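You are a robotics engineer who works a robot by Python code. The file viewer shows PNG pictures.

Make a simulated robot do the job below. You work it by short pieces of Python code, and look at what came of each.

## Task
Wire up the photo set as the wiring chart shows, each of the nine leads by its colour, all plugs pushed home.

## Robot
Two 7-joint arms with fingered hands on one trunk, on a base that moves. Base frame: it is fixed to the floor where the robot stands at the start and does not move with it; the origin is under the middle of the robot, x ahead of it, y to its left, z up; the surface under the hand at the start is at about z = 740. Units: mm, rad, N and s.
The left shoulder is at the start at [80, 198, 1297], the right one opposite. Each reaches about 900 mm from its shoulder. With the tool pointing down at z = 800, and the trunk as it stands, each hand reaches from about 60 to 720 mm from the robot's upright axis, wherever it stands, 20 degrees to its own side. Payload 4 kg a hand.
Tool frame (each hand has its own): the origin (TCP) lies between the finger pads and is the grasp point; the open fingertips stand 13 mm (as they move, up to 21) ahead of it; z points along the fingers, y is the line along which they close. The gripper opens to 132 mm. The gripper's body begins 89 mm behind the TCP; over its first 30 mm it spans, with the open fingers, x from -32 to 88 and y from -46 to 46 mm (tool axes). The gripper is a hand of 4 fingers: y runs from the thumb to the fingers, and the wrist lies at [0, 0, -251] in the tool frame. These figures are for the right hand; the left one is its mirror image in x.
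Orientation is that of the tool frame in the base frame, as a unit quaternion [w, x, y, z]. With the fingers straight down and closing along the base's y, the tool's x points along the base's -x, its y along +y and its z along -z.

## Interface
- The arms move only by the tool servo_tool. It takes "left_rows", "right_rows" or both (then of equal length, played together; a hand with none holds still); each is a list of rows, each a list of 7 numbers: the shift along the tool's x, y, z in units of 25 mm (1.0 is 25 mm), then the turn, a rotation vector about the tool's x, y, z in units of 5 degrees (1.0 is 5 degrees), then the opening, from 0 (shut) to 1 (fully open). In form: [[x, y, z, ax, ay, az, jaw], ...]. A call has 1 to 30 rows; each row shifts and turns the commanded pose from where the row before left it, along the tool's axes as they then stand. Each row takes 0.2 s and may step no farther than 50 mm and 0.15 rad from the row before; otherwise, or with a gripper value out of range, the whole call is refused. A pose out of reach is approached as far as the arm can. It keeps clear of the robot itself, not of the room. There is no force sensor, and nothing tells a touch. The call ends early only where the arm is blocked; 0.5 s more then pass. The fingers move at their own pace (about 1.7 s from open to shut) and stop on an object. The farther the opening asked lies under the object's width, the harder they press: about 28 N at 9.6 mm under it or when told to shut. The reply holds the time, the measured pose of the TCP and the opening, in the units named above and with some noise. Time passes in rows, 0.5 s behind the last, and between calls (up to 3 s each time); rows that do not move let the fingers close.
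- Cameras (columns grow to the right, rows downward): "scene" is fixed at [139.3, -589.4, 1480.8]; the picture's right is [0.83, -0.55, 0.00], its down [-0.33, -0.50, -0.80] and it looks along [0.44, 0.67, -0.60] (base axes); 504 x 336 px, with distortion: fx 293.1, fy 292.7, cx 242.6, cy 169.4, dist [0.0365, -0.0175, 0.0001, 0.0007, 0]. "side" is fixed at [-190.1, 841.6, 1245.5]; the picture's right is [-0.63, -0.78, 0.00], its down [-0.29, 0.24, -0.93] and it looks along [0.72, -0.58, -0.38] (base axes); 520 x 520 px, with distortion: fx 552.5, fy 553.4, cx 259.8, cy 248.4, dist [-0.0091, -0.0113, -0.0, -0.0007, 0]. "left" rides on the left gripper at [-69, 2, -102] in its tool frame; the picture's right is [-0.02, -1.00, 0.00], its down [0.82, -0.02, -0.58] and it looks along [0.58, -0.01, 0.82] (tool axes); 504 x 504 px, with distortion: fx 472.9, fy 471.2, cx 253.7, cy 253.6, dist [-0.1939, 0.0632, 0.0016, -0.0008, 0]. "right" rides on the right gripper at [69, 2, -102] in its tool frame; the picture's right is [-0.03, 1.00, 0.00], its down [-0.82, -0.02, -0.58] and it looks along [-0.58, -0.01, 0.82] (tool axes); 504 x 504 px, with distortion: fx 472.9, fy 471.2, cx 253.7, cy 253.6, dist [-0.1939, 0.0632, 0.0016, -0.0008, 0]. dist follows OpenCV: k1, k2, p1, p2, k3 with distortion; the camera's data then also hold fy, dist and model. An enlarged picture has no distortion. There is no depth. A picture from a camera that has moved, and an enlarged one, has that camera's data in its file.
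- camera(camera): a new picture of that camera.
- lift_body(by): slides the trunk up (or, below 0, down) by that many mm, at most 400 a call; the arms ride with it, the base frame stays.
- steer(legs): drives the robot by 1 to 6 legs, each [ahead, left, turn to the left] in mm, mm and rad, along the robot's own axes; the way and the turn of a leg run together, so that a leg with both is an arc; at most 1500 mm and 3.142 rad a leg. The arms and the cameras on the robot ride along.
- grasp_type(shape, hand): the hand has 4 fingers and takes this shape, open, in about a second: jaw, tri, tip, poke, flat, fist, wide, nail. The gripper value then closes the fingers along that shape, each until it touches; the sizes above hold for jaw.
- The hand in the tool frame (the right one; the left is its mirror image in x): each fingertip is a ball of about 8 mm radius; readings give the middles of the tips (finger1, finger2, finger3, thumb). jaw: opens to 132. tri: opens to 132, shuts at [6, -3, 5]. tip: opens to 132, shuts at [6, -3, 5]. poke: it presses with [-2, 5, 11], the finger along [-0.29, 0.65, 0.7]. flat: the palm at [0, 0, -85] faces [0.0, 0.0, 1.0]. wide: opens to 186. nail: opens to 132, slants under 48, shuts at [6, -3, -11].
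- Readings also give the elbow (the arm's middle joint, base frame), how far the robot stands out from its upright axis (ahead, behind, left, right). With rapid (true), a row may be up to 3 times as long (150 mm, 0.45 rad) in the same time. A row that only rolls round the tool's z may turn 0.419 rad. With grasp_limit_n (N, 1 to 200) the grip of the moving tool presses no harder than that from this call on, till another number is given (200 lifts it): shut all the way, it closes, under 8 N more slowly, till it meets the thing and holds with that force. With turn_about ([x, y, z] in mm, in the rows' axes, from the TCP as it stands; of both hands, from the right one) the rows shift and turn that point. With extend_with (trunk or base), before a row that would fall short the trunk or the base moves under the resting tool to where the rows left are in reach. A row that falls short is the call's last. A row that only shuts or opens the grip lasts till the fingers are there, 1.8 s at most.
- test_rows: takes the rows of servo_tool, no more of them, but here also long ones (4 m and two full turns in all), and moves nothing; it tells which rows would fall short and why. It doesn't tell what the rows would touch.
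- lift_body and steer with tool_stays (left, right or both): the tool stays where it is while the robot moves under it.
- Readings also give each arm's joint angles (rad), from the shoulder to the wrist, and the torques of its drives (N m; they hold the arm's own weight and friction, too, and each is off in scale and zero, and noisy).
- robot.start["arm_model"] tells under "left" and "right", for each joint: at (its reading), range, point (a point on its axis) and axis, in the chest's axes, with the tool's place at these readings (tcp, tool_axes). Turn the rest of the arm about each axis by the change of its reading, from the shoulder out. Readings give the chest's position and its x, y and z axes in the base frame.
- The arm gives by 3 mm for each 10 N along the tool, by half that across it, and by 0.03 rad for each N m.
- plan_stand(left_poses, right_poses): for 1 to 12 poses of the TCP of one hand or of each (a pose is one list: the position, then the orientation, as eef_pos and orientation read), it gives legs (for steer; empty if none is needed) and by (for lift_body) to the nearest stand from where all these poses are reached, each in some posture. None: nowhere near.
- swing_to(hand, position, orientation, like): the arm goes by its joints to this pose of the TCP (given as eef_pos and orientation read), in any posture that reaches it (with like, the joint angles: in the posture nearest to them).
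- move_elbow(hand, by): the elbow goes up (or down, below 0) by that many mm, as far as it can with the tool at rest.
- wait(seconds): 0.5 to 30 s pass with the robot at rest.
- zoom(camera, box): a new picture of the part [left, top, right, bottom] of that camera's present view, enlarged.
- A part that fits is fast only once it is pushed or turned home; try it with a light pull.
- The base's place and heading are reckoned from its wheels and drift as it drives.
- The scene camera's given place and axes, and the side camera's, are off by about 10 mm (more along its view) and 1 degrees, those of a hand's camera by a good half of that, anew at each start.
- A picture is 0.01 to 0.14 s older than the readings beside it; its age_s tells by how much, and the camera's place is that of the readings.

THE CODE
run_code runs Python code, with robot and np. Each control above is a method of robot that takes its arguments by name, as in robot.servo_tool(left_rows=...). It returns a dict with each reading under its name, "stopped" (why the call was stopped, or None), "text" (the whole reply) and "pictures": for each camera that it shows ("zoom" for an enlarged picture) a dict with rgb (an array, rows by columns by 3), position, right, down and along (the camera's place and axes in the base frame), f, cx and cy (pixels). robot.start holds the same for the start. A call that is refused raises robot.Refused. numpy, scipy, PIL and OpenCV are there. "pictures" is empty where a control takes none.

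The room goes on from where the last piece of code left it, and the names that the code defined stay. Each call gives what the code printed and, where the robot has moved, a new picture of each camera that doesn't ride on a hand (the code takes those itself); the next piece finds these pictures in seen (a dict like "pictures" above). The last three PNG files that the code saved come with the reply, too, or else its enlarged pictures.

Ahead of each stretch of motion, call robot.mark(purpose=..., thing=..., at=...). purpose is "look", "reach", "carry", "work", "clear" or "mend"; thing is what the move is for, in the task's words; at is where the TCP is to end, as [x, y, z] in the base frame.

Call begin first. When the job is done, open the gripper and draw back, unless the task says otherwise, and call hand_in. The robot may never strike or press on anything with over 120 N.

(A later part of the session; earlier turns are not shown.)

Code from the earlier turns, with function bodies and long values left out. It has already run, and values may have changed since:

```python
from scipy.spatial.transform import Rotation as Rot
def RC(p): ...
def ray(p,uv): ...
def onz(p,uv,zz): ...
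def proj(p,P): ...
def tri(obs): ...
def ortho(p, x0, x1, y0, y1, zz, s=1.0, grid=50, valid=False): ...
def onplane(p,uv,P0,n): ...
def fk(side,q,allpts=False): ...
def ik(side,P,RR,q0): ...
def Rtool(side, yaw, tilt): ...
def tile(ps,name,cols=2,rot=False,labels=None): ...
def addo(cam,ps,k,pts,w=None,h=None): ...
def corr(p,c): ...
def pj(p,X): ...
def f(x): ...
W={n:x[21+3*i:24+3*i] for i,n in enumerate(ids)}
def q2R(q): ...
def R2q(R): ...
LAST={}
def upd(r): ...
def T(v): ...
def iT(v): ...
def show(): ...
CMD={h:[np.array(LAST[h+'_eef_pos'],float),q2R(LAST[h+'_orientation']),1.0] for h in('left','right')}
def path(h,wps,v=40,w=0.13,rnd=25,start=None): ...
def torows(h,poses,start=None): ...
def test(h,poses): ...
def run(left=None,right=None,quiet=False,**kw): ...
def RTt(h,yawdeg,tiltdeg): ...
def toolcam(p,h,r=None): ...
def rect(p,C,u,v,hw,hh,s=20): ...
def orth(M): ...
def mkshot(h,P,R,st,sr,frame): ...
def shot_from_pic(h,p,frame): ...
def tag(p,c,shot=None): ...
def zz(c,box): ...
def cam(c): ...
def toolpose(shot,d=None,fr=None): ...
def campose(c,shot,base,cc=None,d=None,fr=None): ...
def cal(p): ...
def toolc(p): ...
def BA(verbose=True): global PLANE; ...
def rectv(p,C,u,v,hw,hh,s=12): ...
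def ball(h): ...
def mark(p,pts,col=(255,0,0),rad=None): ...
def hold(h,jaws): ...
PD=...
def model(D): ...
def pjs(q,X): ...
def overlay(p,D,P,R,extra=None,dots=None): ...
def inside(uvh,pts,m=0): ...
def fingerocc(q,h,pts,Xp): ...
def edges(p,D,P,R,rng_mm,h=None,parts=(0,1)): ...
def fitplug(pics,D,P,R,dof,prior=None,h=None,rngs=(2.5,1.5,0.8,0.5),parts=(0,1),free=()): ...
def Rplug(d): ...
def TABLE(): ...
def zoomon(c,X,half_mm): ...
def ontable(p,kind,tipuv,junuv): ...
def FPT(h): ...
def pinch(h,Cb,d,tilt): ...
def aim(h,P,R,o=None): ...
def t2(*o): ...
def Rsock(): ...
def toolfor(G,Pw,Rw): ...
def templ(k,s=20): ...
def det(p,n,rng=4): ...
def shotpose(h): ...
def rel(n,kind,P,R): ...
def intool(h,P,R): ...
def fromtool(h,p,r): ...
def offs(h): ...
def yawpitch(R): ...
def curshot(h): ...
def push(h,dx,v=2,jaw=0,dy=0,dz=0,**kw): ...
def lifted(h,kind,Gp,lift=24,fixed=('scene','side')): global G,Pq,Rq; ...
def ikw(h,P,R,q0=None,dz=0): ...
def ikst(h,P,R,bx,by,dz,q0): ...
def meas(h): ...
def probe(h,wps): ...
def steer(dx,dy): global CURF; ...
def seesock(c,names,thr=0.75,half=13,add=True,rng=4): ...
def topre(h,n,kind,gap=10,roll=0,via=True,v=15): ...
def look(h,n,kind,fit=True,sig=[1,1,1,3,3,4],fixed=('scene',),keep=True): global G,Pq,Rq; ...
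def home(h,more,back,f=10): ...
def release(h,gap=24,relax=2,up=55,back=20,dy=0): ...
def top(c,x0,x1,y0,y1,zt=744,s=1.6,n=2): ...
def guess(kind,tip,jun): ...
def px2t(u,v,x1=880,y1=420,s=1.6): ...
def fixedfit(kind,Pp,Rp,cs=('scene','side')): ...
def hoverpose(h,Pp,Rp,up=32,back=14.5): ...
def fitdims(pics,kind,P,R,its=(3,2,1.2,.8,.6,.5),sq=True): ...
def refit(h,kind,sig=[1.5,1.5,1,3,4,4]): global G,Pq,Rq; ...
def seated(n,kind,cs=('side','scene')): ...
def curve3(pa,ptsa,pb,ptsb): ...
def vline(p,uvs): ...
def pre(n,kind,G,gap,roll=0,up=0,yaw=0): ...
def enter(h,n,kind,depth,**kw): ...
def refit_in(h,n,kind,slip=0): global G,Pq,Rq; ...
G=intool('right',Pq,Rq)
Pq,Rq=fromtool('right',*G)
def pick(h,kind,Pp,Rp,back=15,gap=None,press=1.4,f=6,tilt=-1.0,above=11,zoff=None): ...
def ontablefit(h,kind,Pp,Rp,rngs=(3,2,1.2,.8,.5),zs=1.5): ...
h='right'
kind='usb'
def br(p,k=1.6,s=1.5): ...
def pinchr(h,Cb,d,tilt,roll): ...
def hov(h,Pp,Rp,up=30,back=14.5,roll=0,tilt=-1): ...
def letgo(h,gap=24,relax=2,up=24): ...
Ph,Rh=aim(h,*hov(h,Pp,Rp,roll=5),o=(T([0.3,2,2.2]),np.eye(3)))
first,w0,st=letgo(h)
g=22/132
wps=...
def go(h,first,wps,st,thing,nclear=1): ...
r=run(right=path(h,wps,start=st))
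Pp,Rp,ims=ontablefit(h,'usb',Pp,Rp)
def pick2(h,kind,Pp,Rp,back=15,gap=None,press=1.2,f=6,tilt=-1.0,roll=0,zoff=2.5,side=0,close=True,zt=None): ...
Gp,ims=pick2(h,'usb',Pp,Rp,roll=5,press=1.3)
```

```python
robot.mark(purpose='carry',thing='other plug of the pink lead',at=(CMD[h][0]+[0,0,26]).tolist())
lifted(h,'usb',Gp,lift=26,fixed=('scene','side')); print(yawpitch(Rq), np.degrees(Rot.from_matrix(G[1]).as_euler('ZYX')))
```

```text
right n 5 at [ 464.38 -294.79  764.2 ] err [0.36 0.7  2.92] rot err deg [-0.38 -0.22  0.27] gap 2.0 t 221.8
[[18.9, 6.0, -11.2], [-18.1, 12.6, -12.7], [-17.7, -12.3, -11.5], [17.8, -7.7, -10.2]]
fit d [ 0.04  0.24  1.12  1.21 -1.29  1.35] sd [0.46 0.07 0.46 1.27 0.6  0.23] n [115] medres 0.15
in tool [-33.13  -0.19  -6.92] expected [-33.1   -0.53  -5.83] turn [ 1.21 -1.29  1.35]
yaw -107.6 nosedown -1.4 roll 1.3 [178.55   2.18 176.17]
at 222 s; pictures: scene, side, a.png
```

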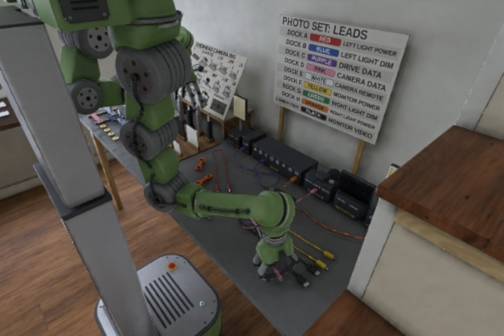

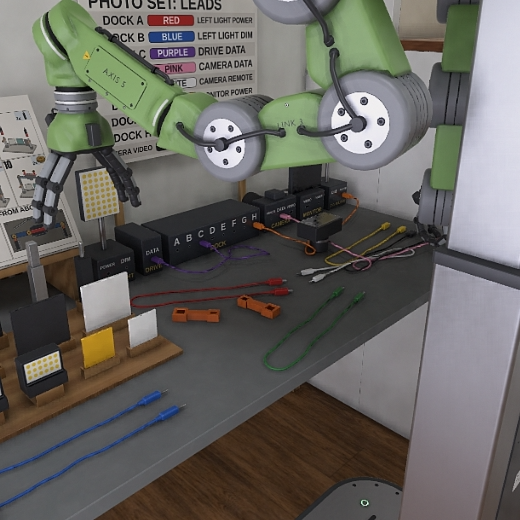

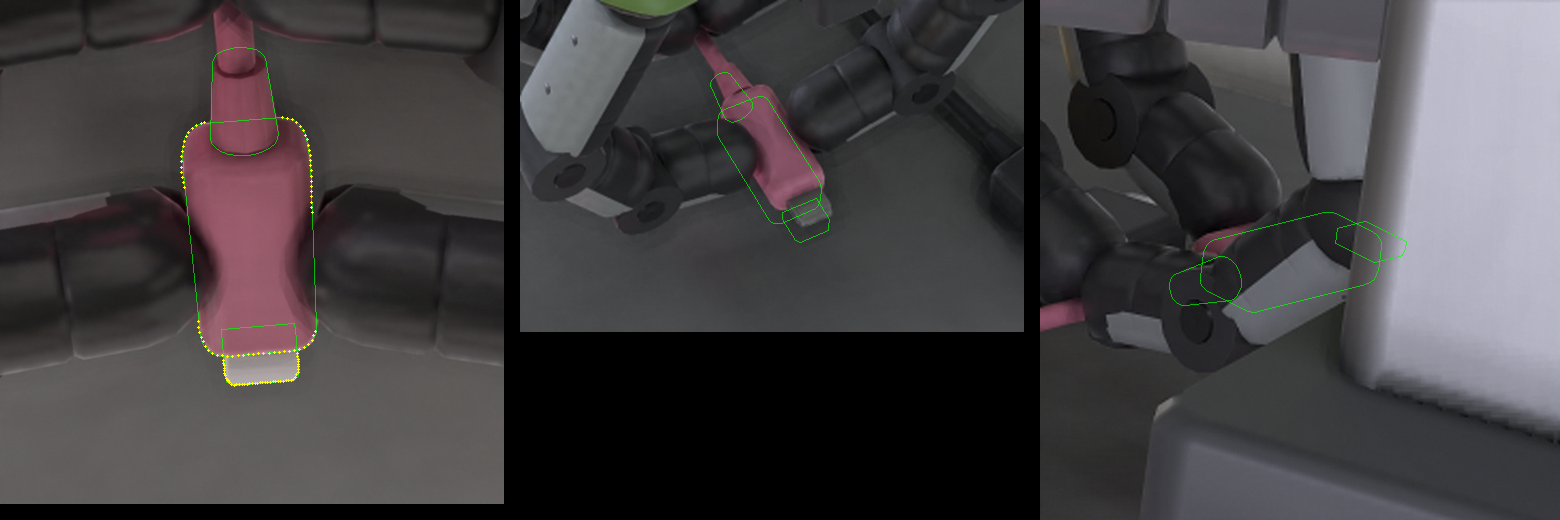

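```python
n='D'
P1,R1_=aim(h,*pre(n,kind,G,10,roll=1))
def RTr(h,yaw,tilt,roll): 
    d=T([np.cos(np.radians(yaw)),np.sin(np.radians(yaw)),0]); return Rot.from_rotvec(d*np.radians(roll)).as_matrix()@RTt(h,yaw,tilt)
wps=[(T([545,-215,797]),RTr(h,-65,-1,5),0,30),(T([562,-40,797]),RTr(h,-5,-1,5),0,30),(T([640,50,795]),RTr(h,5,-1,5),0,30),(P1+T([-14,0,12]),R1_,0,30),(P1,R1_,0,8)]
t=probe(h,wps); print(t, iT(P1))
if t.startswith('every'):
    robot.mark(purpose='carry',thing='pink plug to dock D',at=P1.tolist())
    r=run(right=path(h,wps)); print(r[h+'_fingertips'],r[h+'_joint angles'],r[h+'_joint torques'])
    look(h,n,kind,fixed=('side',))
```

```text
every row is in reach [781.39  78.64 768.27]
right n 27 at [778.76  83.37 770.  ] err [-2.63  4.73  1.73] rot err deg [-0.56  0.05  0.4 ] gap 1.3 t 231.4
[[18.9, 6.0, -11.2], [-18.0, 11.3, -12.4], [-17.7, -12.3, -11.5], [17.8, -7.7, -10.2]] [-0.211, 0.325, 0.169, 1.229, 2.478, 2.166, 1.072] [-0.06, 14.27, 10.46, 6.88, 0.2, -0.06, 0.06]
right sockets score(dy,dz): B:- C:- D:0.94(-0.8,0.6) E:0.92(-0.9,0.7) F:-
fit d [-0.45 -0.05 -0.04 -1.76  0.86  0.32] sd [0.43 0.08 0.46 1.31 0.58 0.23] n [108] medres 0.17
tip rel D [-12.43   4.4   -2.35] face rel [-19.43   4.35  -2.21] yaw 0.4 nosedown 1.1 roll -0.9
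in tool [-32.68  -0.25  -6.87] was [-33.13  -0.19  -6.92]
at 231 s; pictures: scene, side, a.png
```

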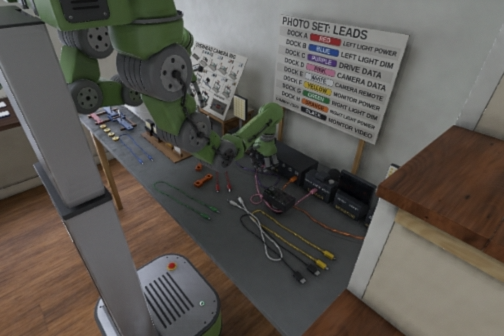

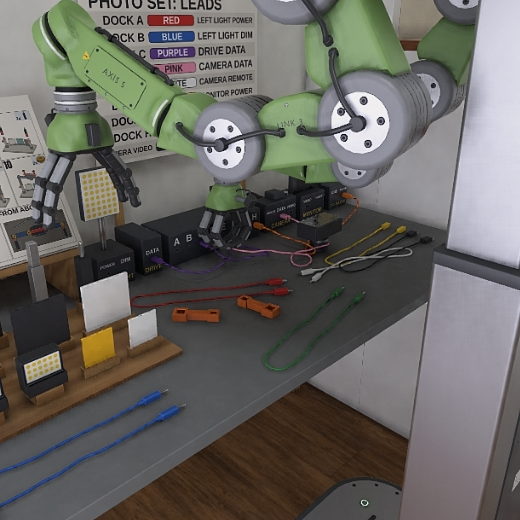

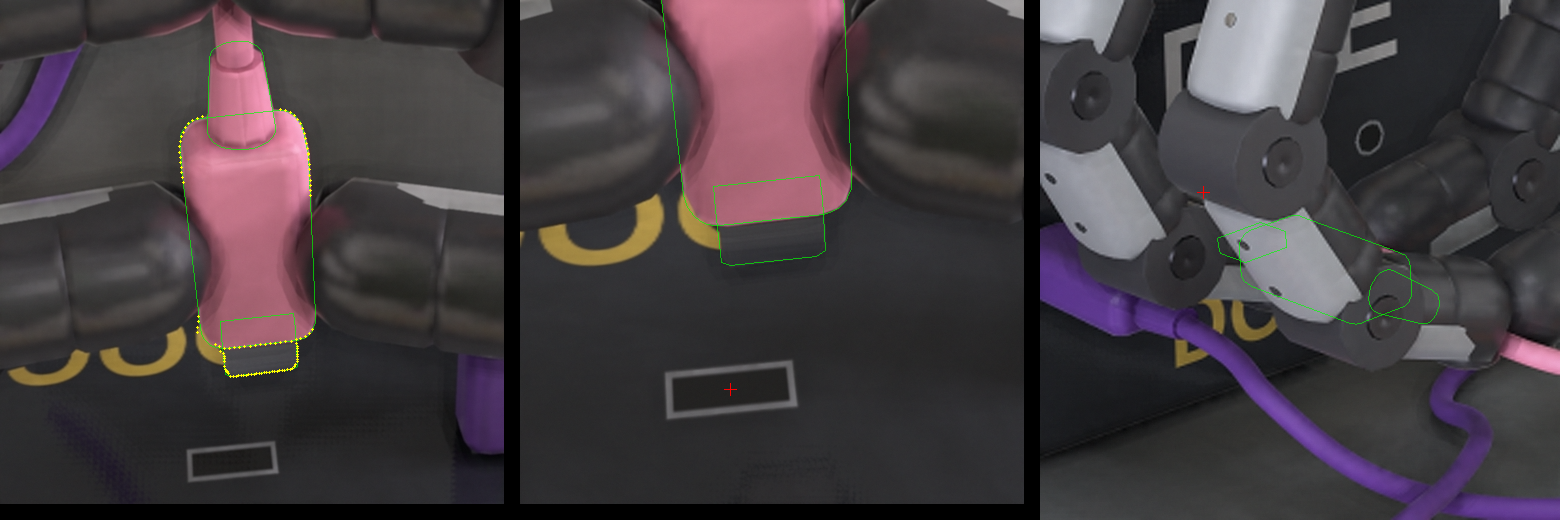

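```python
P1,R1_=aim(h,*pre(n,kind,G,3.5,roll=1))
r=run(right=path(h,[(P1+Rsock()@[-5,0,0],R1_,0,5),(P1,R1_,0,3.5)])); print(r[h+'_fingertips'],r[h+'_joint torques'])
look(h,n,kind,fixed=('side',))
```

```text
right n 5 at [788.23  78.82 770.7 ] err [-2.21  4.14  0.81] rot err deg [-0.52 -0.3   0.13] gap 1.4 t 232.7
[[18.9, 6.0, -11.2], [-17.9, 13.0, -10.4], [-17.0, -12.9, -11.6], [17.8, -7.7, -10.2]] [0.12, 14.15, 10.94, 6.69, 0.06, 0.16, 0.06]
right sockets score(dy,dz): B:- C:- D:0.88(-0.8,-0.6) E:0.86(-1.1,-0.6) F:-
fit d [ 0.23 -0.09 -0.46 -1.45 -1.32 -0.1 ] sd [0.44 0.07 0.46 1.36 0.62 0.23] n [120] medres 0.34
tip rel D [-1.98 -0.36 -0.54] face rel [-8.98 -0.31 -0.74] yaw -0.4 nosedown -1.7 roll -0.4
in tool [-32.92  -0.38  -6.43] was [-32.68  -0.25  -6.87]
at 233 s; pictures: scene, side, a.png
```

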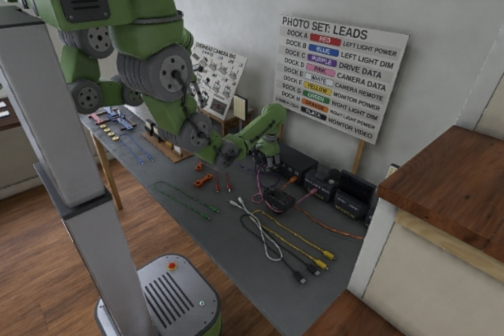

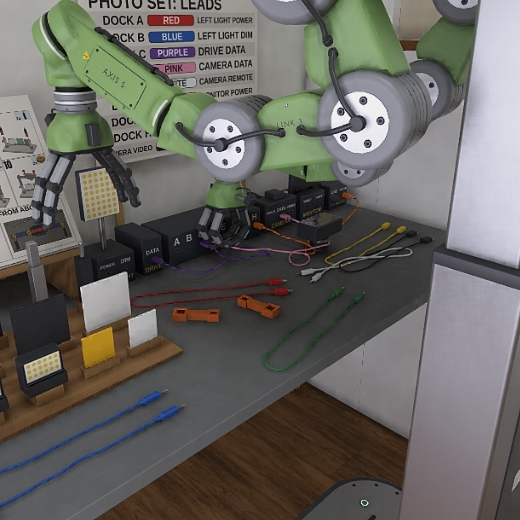

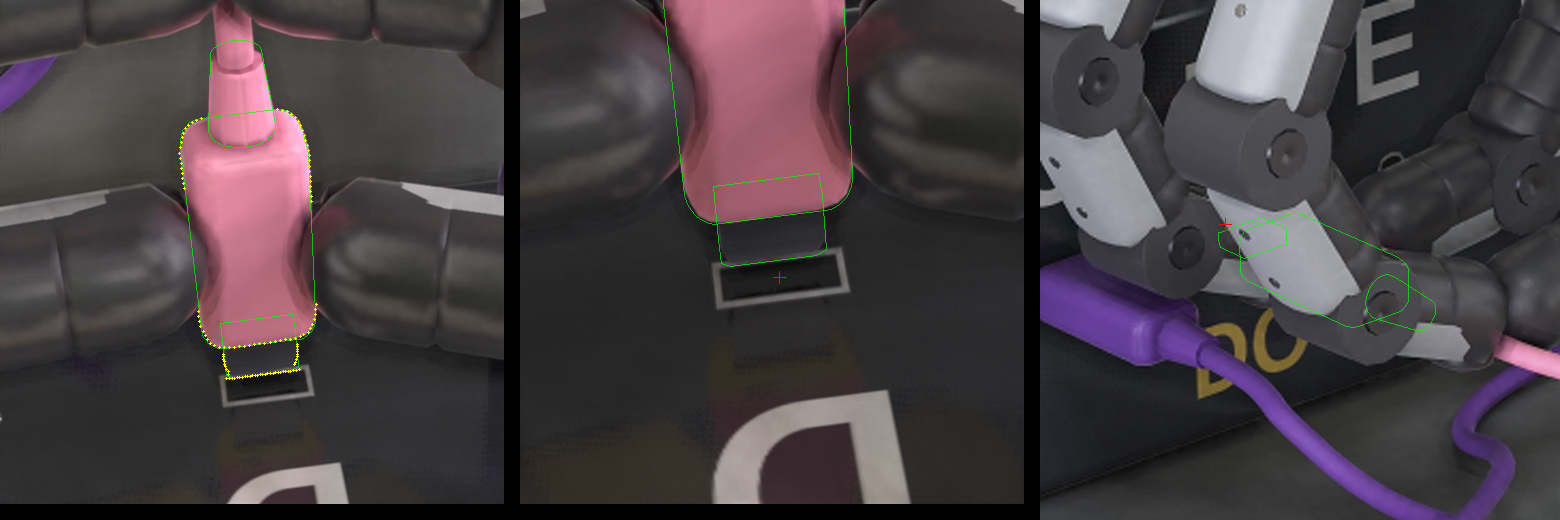

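```python
robot.mark(purpose='work',thing='pink plug into dock D',at=pre(n,kind,G,-7,roll=1)[0].tolist())
P,R,_=CMD[h]; P=P+Rsock()@[0,0.3,0.3]
r=run(right=path(h,[(P+Rsock()@[1,0,0],R,0,2),(P+Rsock()@[9,0,0],R,0,2.5)])); print('tq',r[h+'_joint torques'],r[h+'_fingertips'])
Pq,Rq=fromtool(h,*G); rel(n,kind,Pq,Rq)
tile([zoomon(h,Pq-12*Rq[:,0],27),zoomon(h,Pq+3*Rq[:,0],14),zoomon('side',Pq-8*Rq[:,0],35)],'a.png',cols=3)
```

```text
right n 6 at [793.32  78.47 769.6 ] err [-6.12  3.53 -0.59] rot err deg [-0.39 -0.08  0.14] gap 1.0 t 234.2
tq [1.04, 18.49, 12.52, 7.64, -0.22, -1.41, 0.08] [[17.8, 5.1, -9.9], [-17.7, 11.9, -11.6], [-18.2, -11.8, -11.3], [17.8, -7.7, -10.2]]
tip rel D [ 2.59 -1.28 -1.53] face rel [-4.41 -1.23 -1.71] yaw -0.4 nosedown -1.5 roll -0.3
at 234 s; pictures: scene, side, a.png
```

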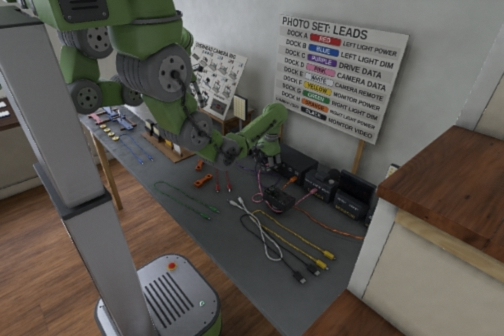

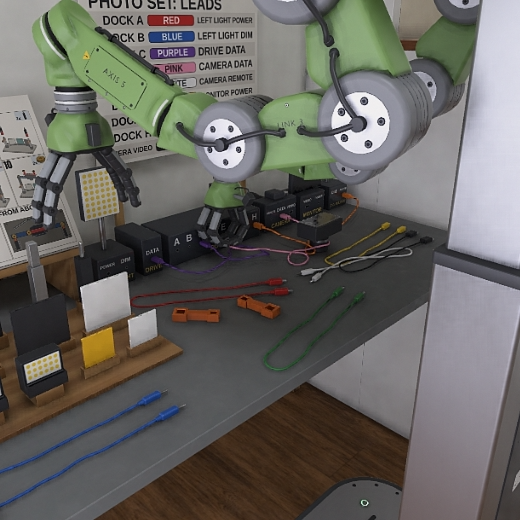

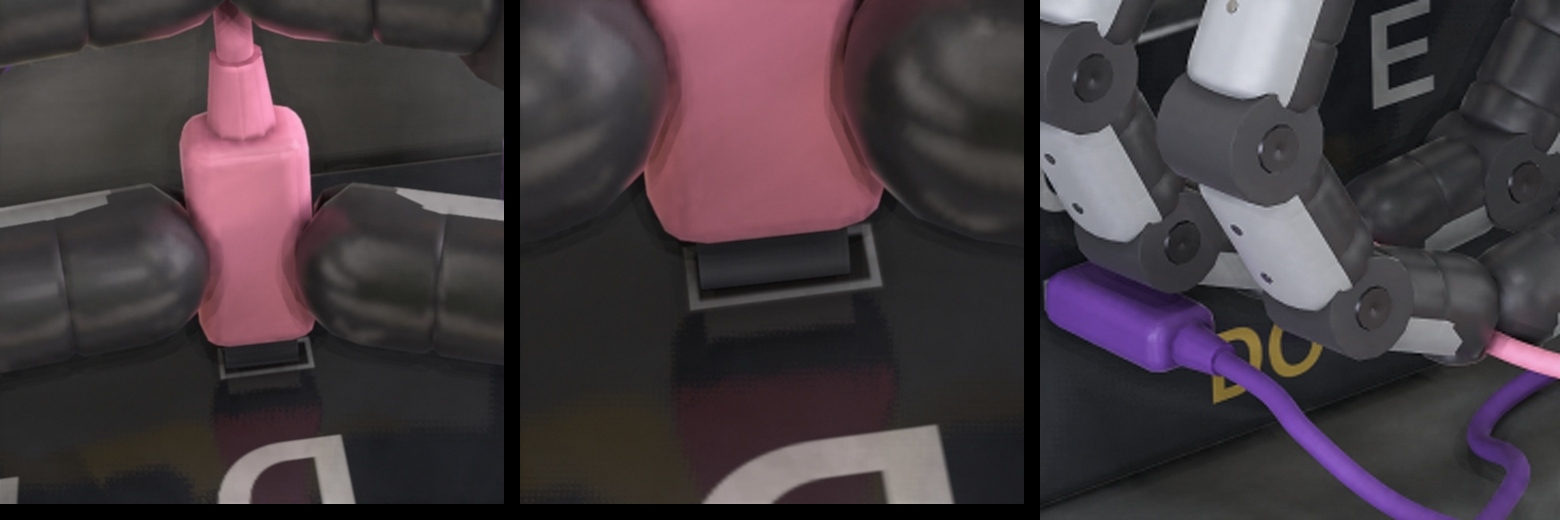

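```python
def home2(h,more,back,f=10,dz=1.0,dy=0):
    r=push(h,more,v=2.5,dz=dz,dy=dy,grasp_limit_n=f); Pq,Rq=fromtool(h,*G)
    a=zoomon(h,Pq+1*Rq[:,0],16)
    r=push(h,-back,v=3,dz=-dz); Pq,Rq=fromtool(h,*G)
    b=zoomon(h,Pq+1*Rq[:,0],16); return [a,b]
ims=home2(h,7.5,9.5,f=9,dz=1.0,dy=0.3); tile(ims+seated(n,kind),'a.png',cols=2)
```

```text
right n 5 at [800.3   78.82 769.7 ] err [-6.64  3.6  -1.49] rot err deg [-0.39  0.04  0.03] gap 0.9 t 235.3
[[17.8, 5.1, -9.9], [-17.7, 11.9, -11.6], [-18.2, -11.8, -11.3], [18.6, -8.4, -10.3]] tq [1.45, 21.06, 13.86, 8.59, -0.35, -2.27, 0.11]
right n 5 at [798.54  79.31 770.3 ] err [1.1  4.06 0.11] rot err deg [-0.53 -0.29  0.01] gap 0.8 t 236.7
[[17.8, 5.1, -9.9], [-17.7, 11.9, -11.6], [-18.6, -12.5, -10.8], [17.3, -8.2, -10.1]] tq [-1.19, 13.95, 9.88, 6.0, 0.68, 0.68, 0.02]
at 237 s; pictures: scene, side, a.png
```

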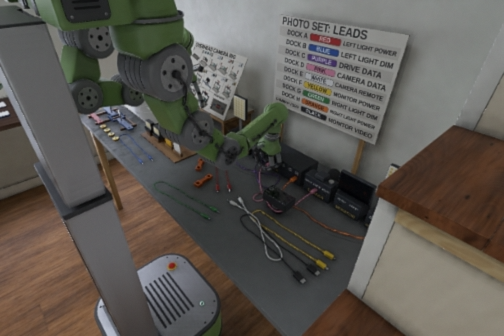

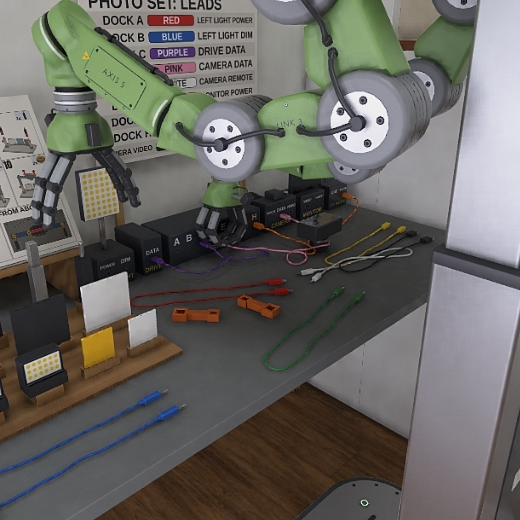

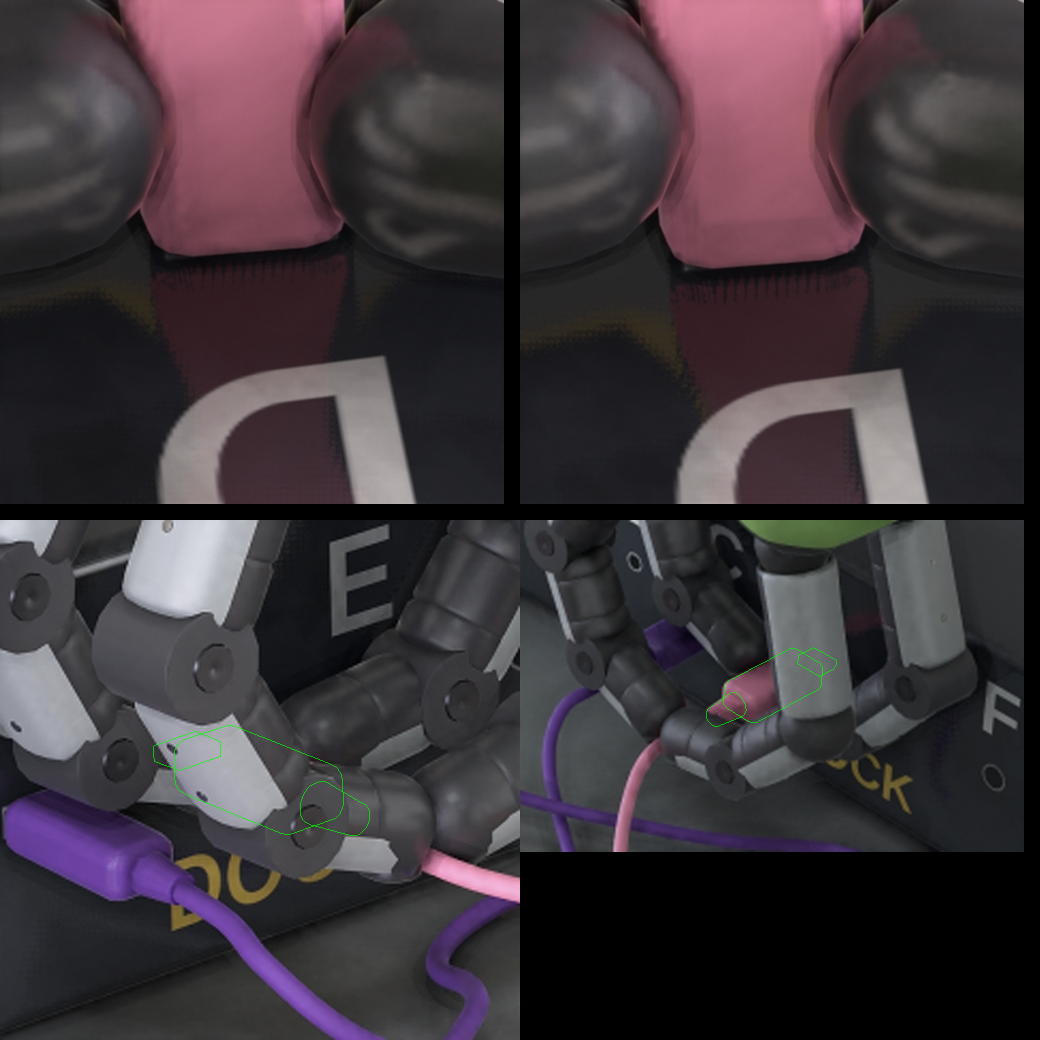

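```python
I=top('scene',400,880,-420,160,s=2); I.save('b.png')
tile([br(zoomon('side',T([600,-30,745]),120),1.4),br(zoomon('scene',T([590,-30,745]),100),1.4)],'a.png')
```

```text
at 237 s; pictures: b.png, a.png
```

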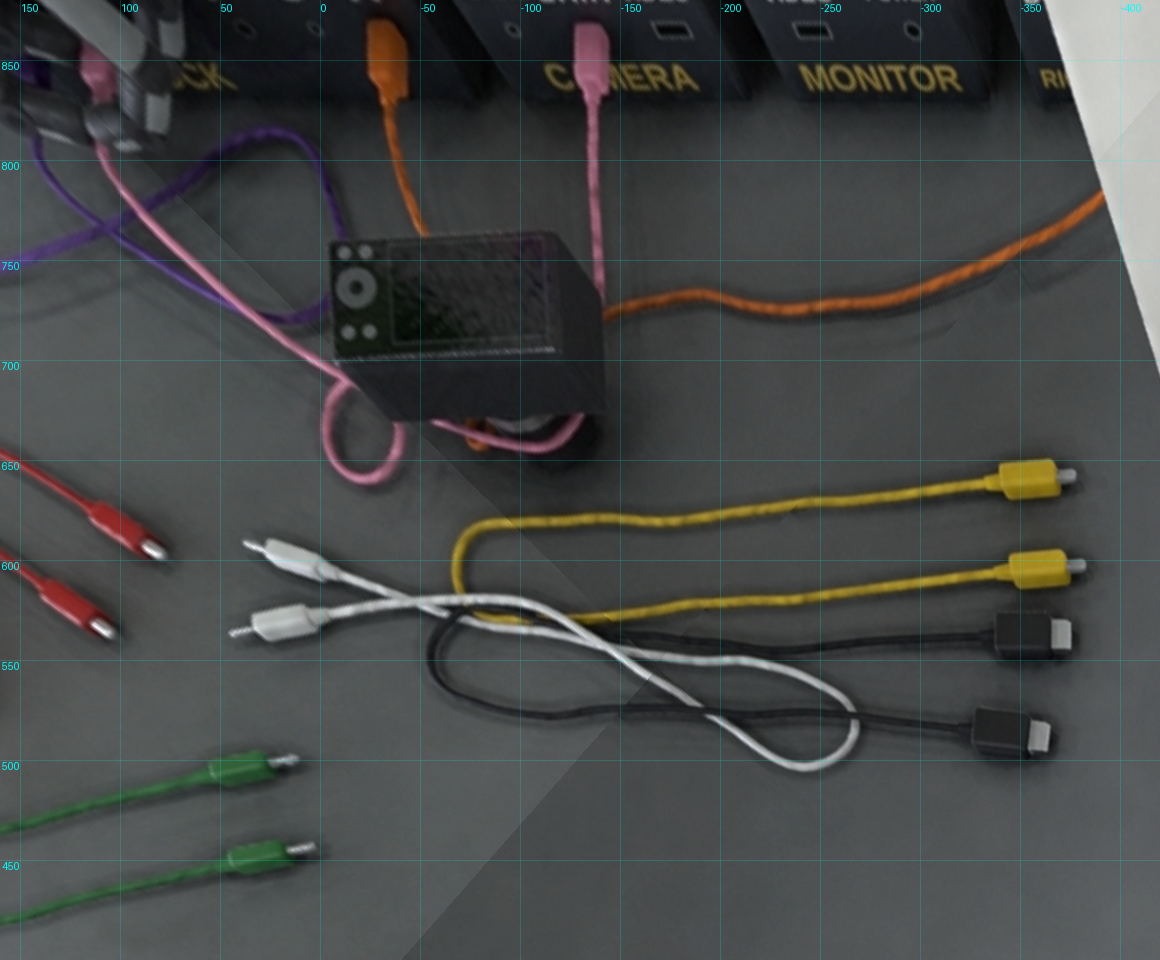

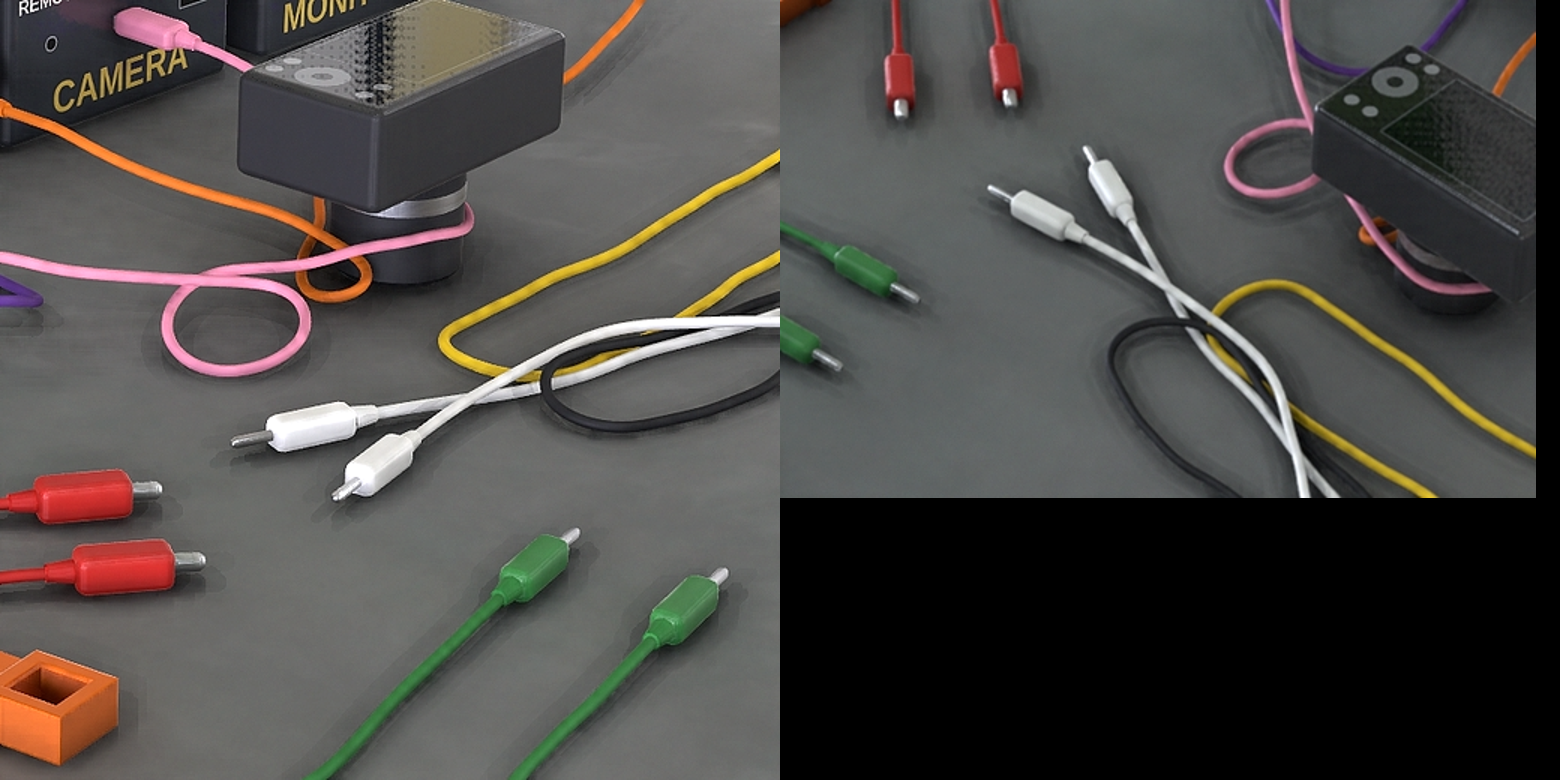

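```python
PD['wjack']=dict(PD['jack'],chroma=False,pol=1)
def fixedfit6(kind,Pp,Rp,cs=('scene','side'),sig=[5,5,1,6,4,8]):
    ps=[zoomon(c,Pp-8*Rp[:,0],35) for c in cs]
    Pp,Rp,ims=fitplug(ps,PD[kind],Pp,Rp,[8,8,.01,.01,.01,8],rngs=(4,3,2,1.2),parts=(0,))
    Pp,Rp,ims=fitplug(ps,PD[kind],Pp,Rp,sig,rngs=(1.2,1,.8),parts=(0,1)); print('plug',iT(Pp),yawpitch(Rp)); return Pp,Rp,ims
Pw2,Rw2=guess('wjack',(563,45),(573,-4)); Pw2,Rw2,i2=fixedfit6('wjack',Pw2,Rw2)
Pw1,Rw1=guess('wjack',(609,38),(593,-8)); Pw1,Rw1,i1=fixedfit6('wjack',Pw1,Rw1)
tile(i2+i1,'a.png')
```

```text
fit d [-1.8   1.03  0.   -0.    0.    0.15] sd [0.14 0.15 0.01 0.01 0.01 0.53] n [107, 78] medres 0.71
fit d [ -0.66   0.64   0.85 -13.67   0.14  -0.14] sd [0.12 0.11 0.13 1.8  0.66 0.42] n [152, 104] medres 0.36
plug [564.66  28.53 745.99] yaw 101.7 nosedown 0.1 roll -13.7
fit d [-3.07  0.13  0.01 -0.    0.    1.07] sd [0.18 0.13 0.01 0.01 0.01 0.53] n [95, 94] medres 0.96
fit d [-0.66  0.25  0.77  3.82  0.06 -0.99] sd [0.11 0.07 0.06 1.46 0.26 0.33] n [153, 160] medres 0.31
plug [603.04  21.98 745.92] yaw 71.1 nosedown 0.1 roll 3.8
at 237 s; pictures: a.png
```

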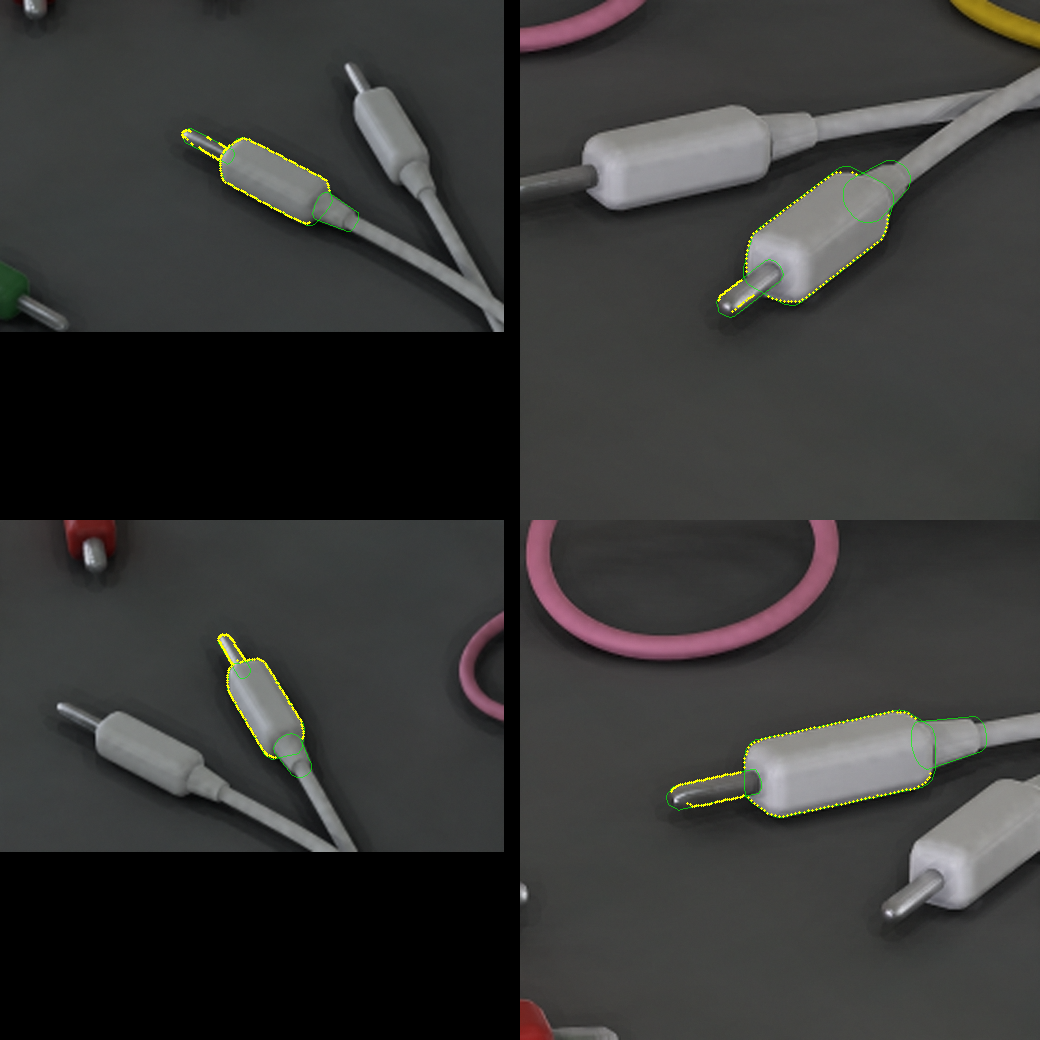

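```python
Pp,Rp=Pw2.copy(),Rplug(Rw2[:,0]); kind='wjack'
Ph,Rh=aim(h,*hov(h,Pp,Rp,up=30,roll=-8,tilt=-4),o=(T([-1,3,2.2]),np.eye(3)))
first,w0,st=letgo(h,gap=19,relax=2.5); g=19/132
wps=w0+[(T([745,62,812]),RTr(h,15,-2,2),g,30),(Ph+[0,0,14],Rh,g,40),(Ph,Rh,g,12)]
t=probe(h,wps); print(t)
if t.startswith('every'):
    robot.mark(purpose='clear',thing='pink plug in dock D',at=w0[0][0].tolist()); r=run(right=first,quiet=True)
    robot.mark(purpose='reach',thing='near plug of the white lead',at=Ph.tolist())
    r=run(right=path(h,wps,start=st)); print(r[h+'_joint torques'],r[h+'_joint angles'],r[h+'_fingertips'])
    pz=zoomon(h,Pp-10*Rp[:,0],30)
    Pf,Rf,ims=fitplug([pz],PD[kind],Pw2,Rw2,[5,5,.01,.01,.01,6],h=h,rngs=(3,2,1.2,.8,.5))
    Pf,Rf,ims=fitplug([pz],PD[kind],Pf,Rf,[3,3,1,4,1,3],h=h,rngs=(.8,.5,.5)); print(iT(Pf),yawpitch(Rf))
    tile(ims+[cam(h)]+seated('D','usb'),'a.png',cols=2)
```

```text
every row is in reach
right n 19 at [573.33  -3.05 765.1 ] err [-0.39  3.73 -0.48] rot err deg [-0.46 -0.02  0.07] gap 19.7 t 242.0
[-0.21, 1.16, 6.81, 6.98, -0.15, -0.2, 0.02] [-0.223, -0.637, 0.468, 1.927, 2.409, 1.983, -0.628] [[18.6, 18.3, -11.1], [-18.0, 17.5, -11.4], [-18.5, -17.6, -11.1], [17.9, -18.0, -9.9]]
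fit d [ 0.02 -0.58  0.   -0.    0.   -0.  ] sd [0.12 0.05 0.01 0.01 0.01 0.2 ] n [150] medres 0.32
fit d [-0.23  0.02  0.27 -0.09  0.33  0.22] sd [0.6  0.09 0.77 1.22 0.69 0.21] n [137] medres 0.25
[565.18  28.42 746.39] yaw 101.9 nosedown 0.5 roll -13.8
at 242 s; pictures: scene, side, a.png
```

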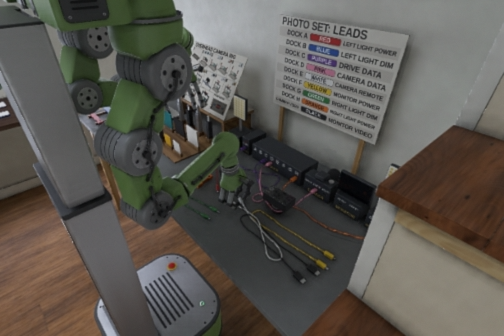

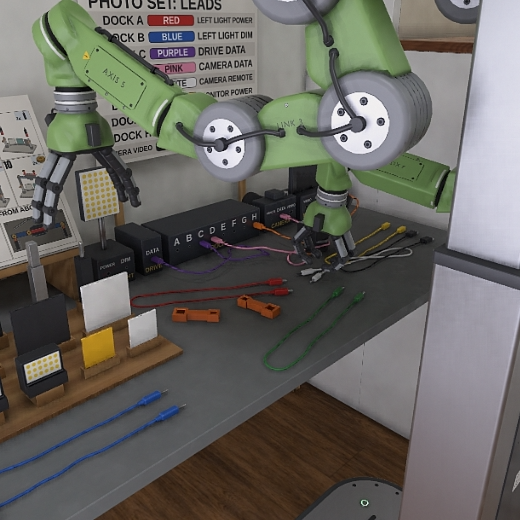

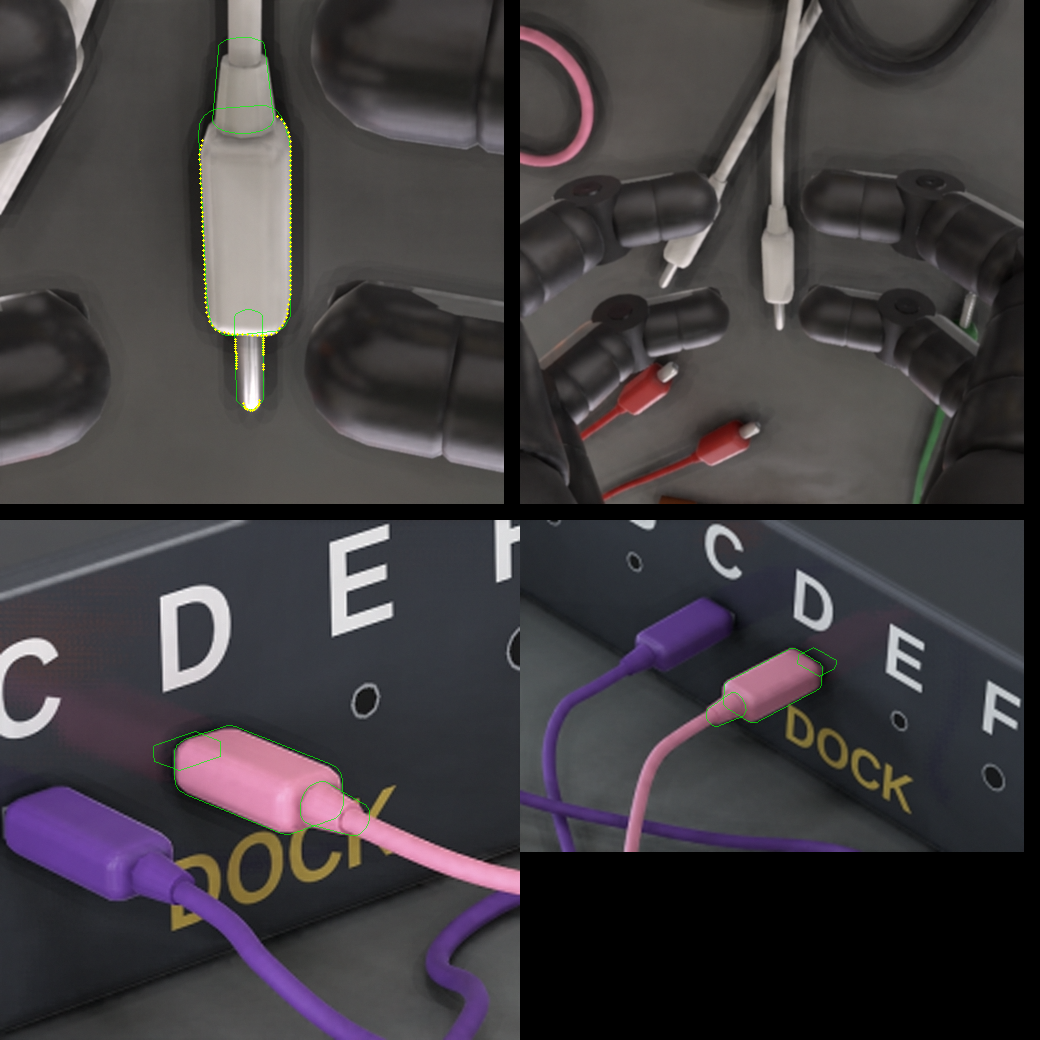

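```python
ps=[zoomon(h,Pp-10*Rp[:,0],30),zoomon('side',Pp-10*Rp[:,0],30),zoomon('scene',Pp-10*Rp[:,0],30)]
bak=dict(PD['wjack']); 
ims=fitdims(ps,'wjack',Pf,Rf,its=(3,2,1.5,1,.8,.6))
tile(ims+seated('C','usb')+[zoomon('side',W['C'],14)],'a.png',cols=3)
print([np.round(np.array(robot.camera(camera=h)['right_eef_pos'])-CMD[h][0],1) for i in range(4)])
```

```text
wjack {'L': 26.76, 'Wd': 9.83, 'H': 9.83, 'r': 2.6, 'ml': 13.06, 'mw': 2.75, 'mh': 2.75, 'round': 1.0, 'chroma': 0.0, 'pol': 1.0} [564.91  28.43 746.3 ] yaw 100.8 nosedown 0.2 roll -13.8
Traceback (most recent call last):
  File "code129", line 5, in <module>
    print([np.round(np.array(robot.camera(camera=h)['right_eef_pos'])-CMD[h][0],1) for i in range(4)])
                             ~~~~~~~~~~~~~~~~~~~~~~^^^^^^^^^^^^^^^^^
KeyError: 'right_eef_pos'
at 242 s; pictures: a.png
```

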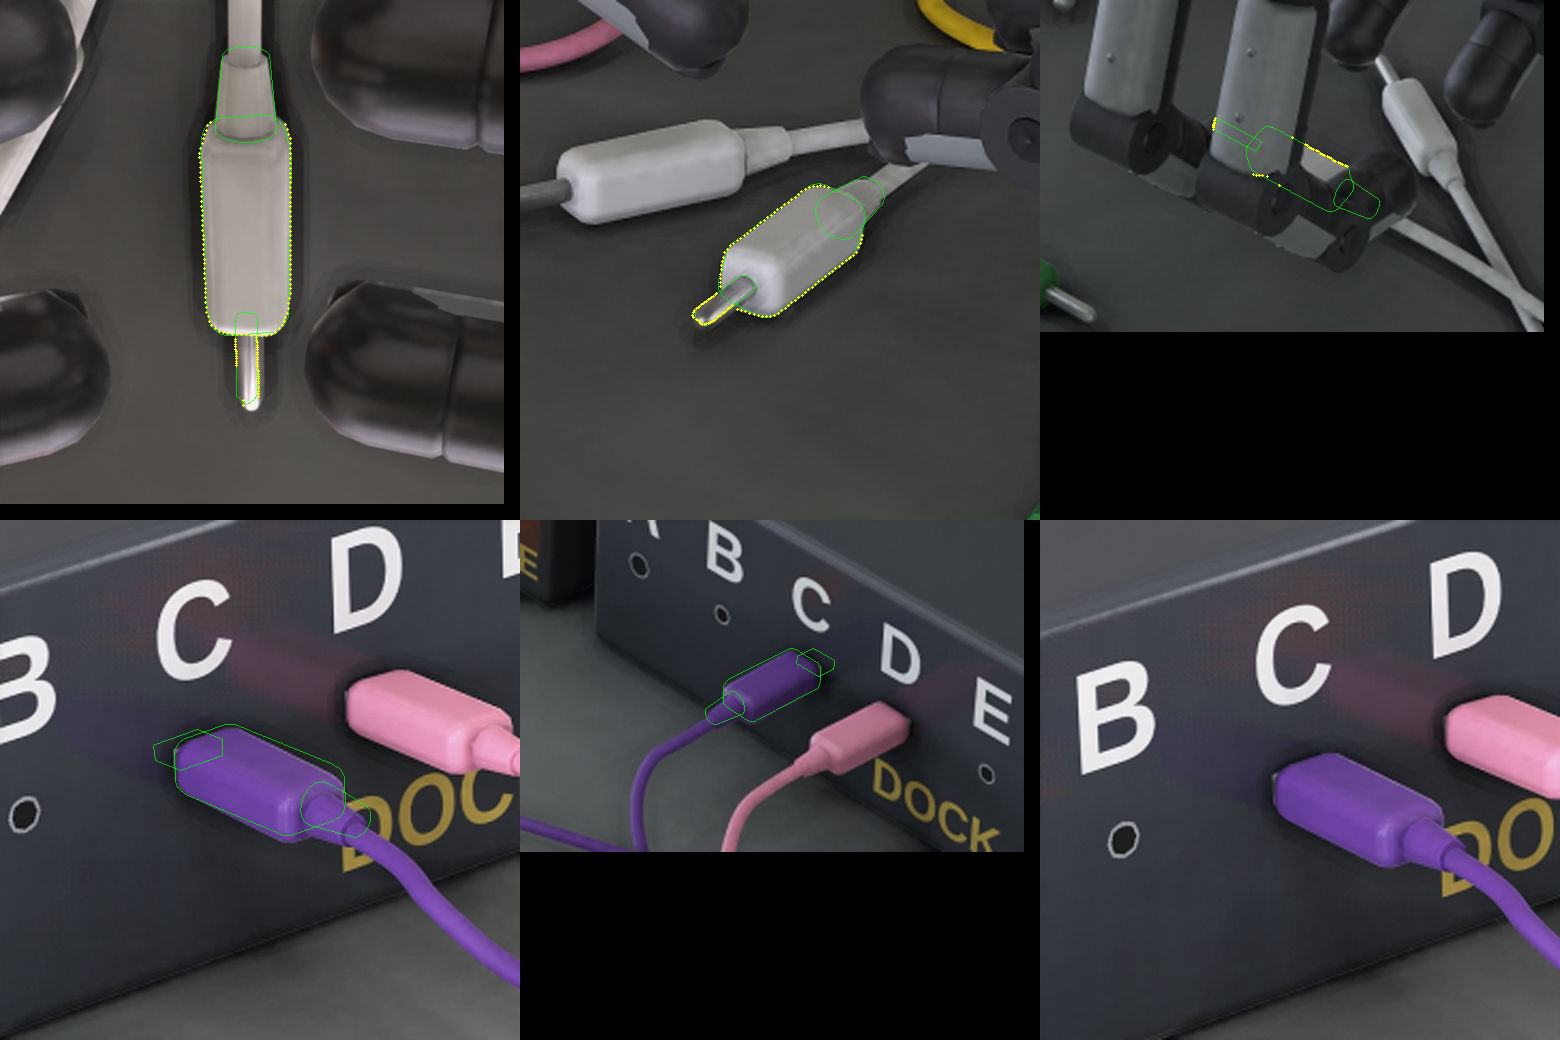

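```python
for k_ in('jack','wjack'): PD[k_].update(L=26.5,Wd=10.0,H=10.0,ml=14.0,mw=3.4,mh=3.4)
Pp,Rp=Pf.copy(),Rplug(Rf[:,0])
robot.mark(purpose='reach',thing='near plug of the white lead',at=(Pp-33*Rp[:,0]).tolist())
Gp,ims=pick2(h,kind,Pp,Rp,back=14.5,gap=16.5,roll=-8,tilt=-4,press=1.2,zoff=-0.2,close=False); print(Gp[0])
tile(ims+[zoomon(h,Pp-35*Rp[:,0],55),zoomon('side',Pp-25*Rp[:,0],45)],'a.png',cols=3)
```

```text
cmd [574.15  -6.97 739.69]
right n 5 at [573.22  -4.95 741.4 ] err [-0.93  2.02  1.71] rot err deg [-0.54 -0.1   0.27] gap 16.7 t 243.5
[[18.1, 16.0, -10.7], [-18.2, 15.9, -10.6], [-17.7, -16.3, -10.7], [18.4, -15.8, -11.0]] [-0.56, 0.82, 6.3, 6.2, -0.1, -0.18, 0.05] ball z 750.7
[-32.78   0.63  -8.15]
at 243 s; pictures: scene, side, a.png
```

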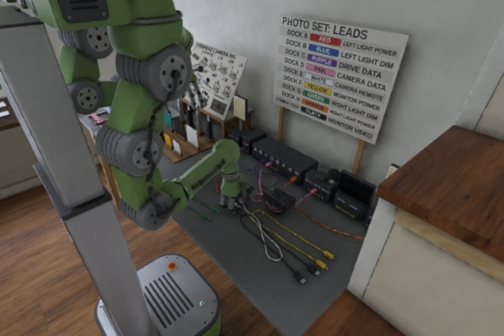

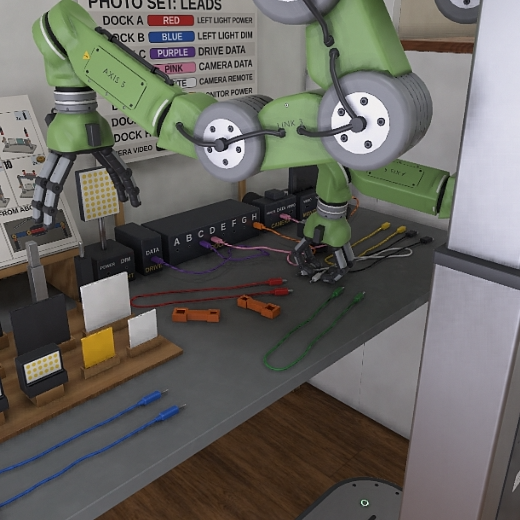

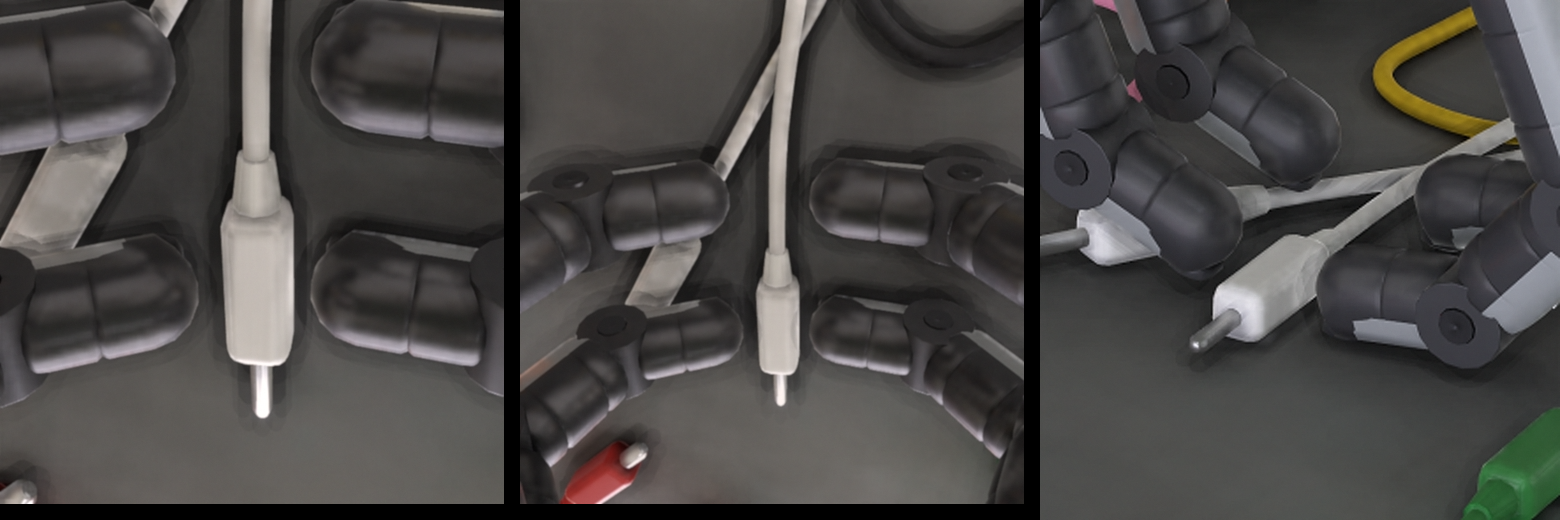

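```python
r=run(right=hold(h,[0,0,0,0]),quiet=True,grasp_limit_n=6); print(r[h+'_fingertips'],r[h+'_joint torques'])
a=zoomon(h,Pp-30*Rp[:,0],45); b=zoomon('side',Pp-25*Rp[:,0],45); tile([a,b],'a.png')
```

```text
[[17.7, 5.4, -11.1], [-18.0, 10.6, -10.2], [-17.6, -10.3, -10.5], [18.7, -7.2, -11.2]] [-0.04, 1.71, 6.64, 6.31, -0.11, -0.22, 0.03]
at 245 s; pictures: scene, side, a.png
```

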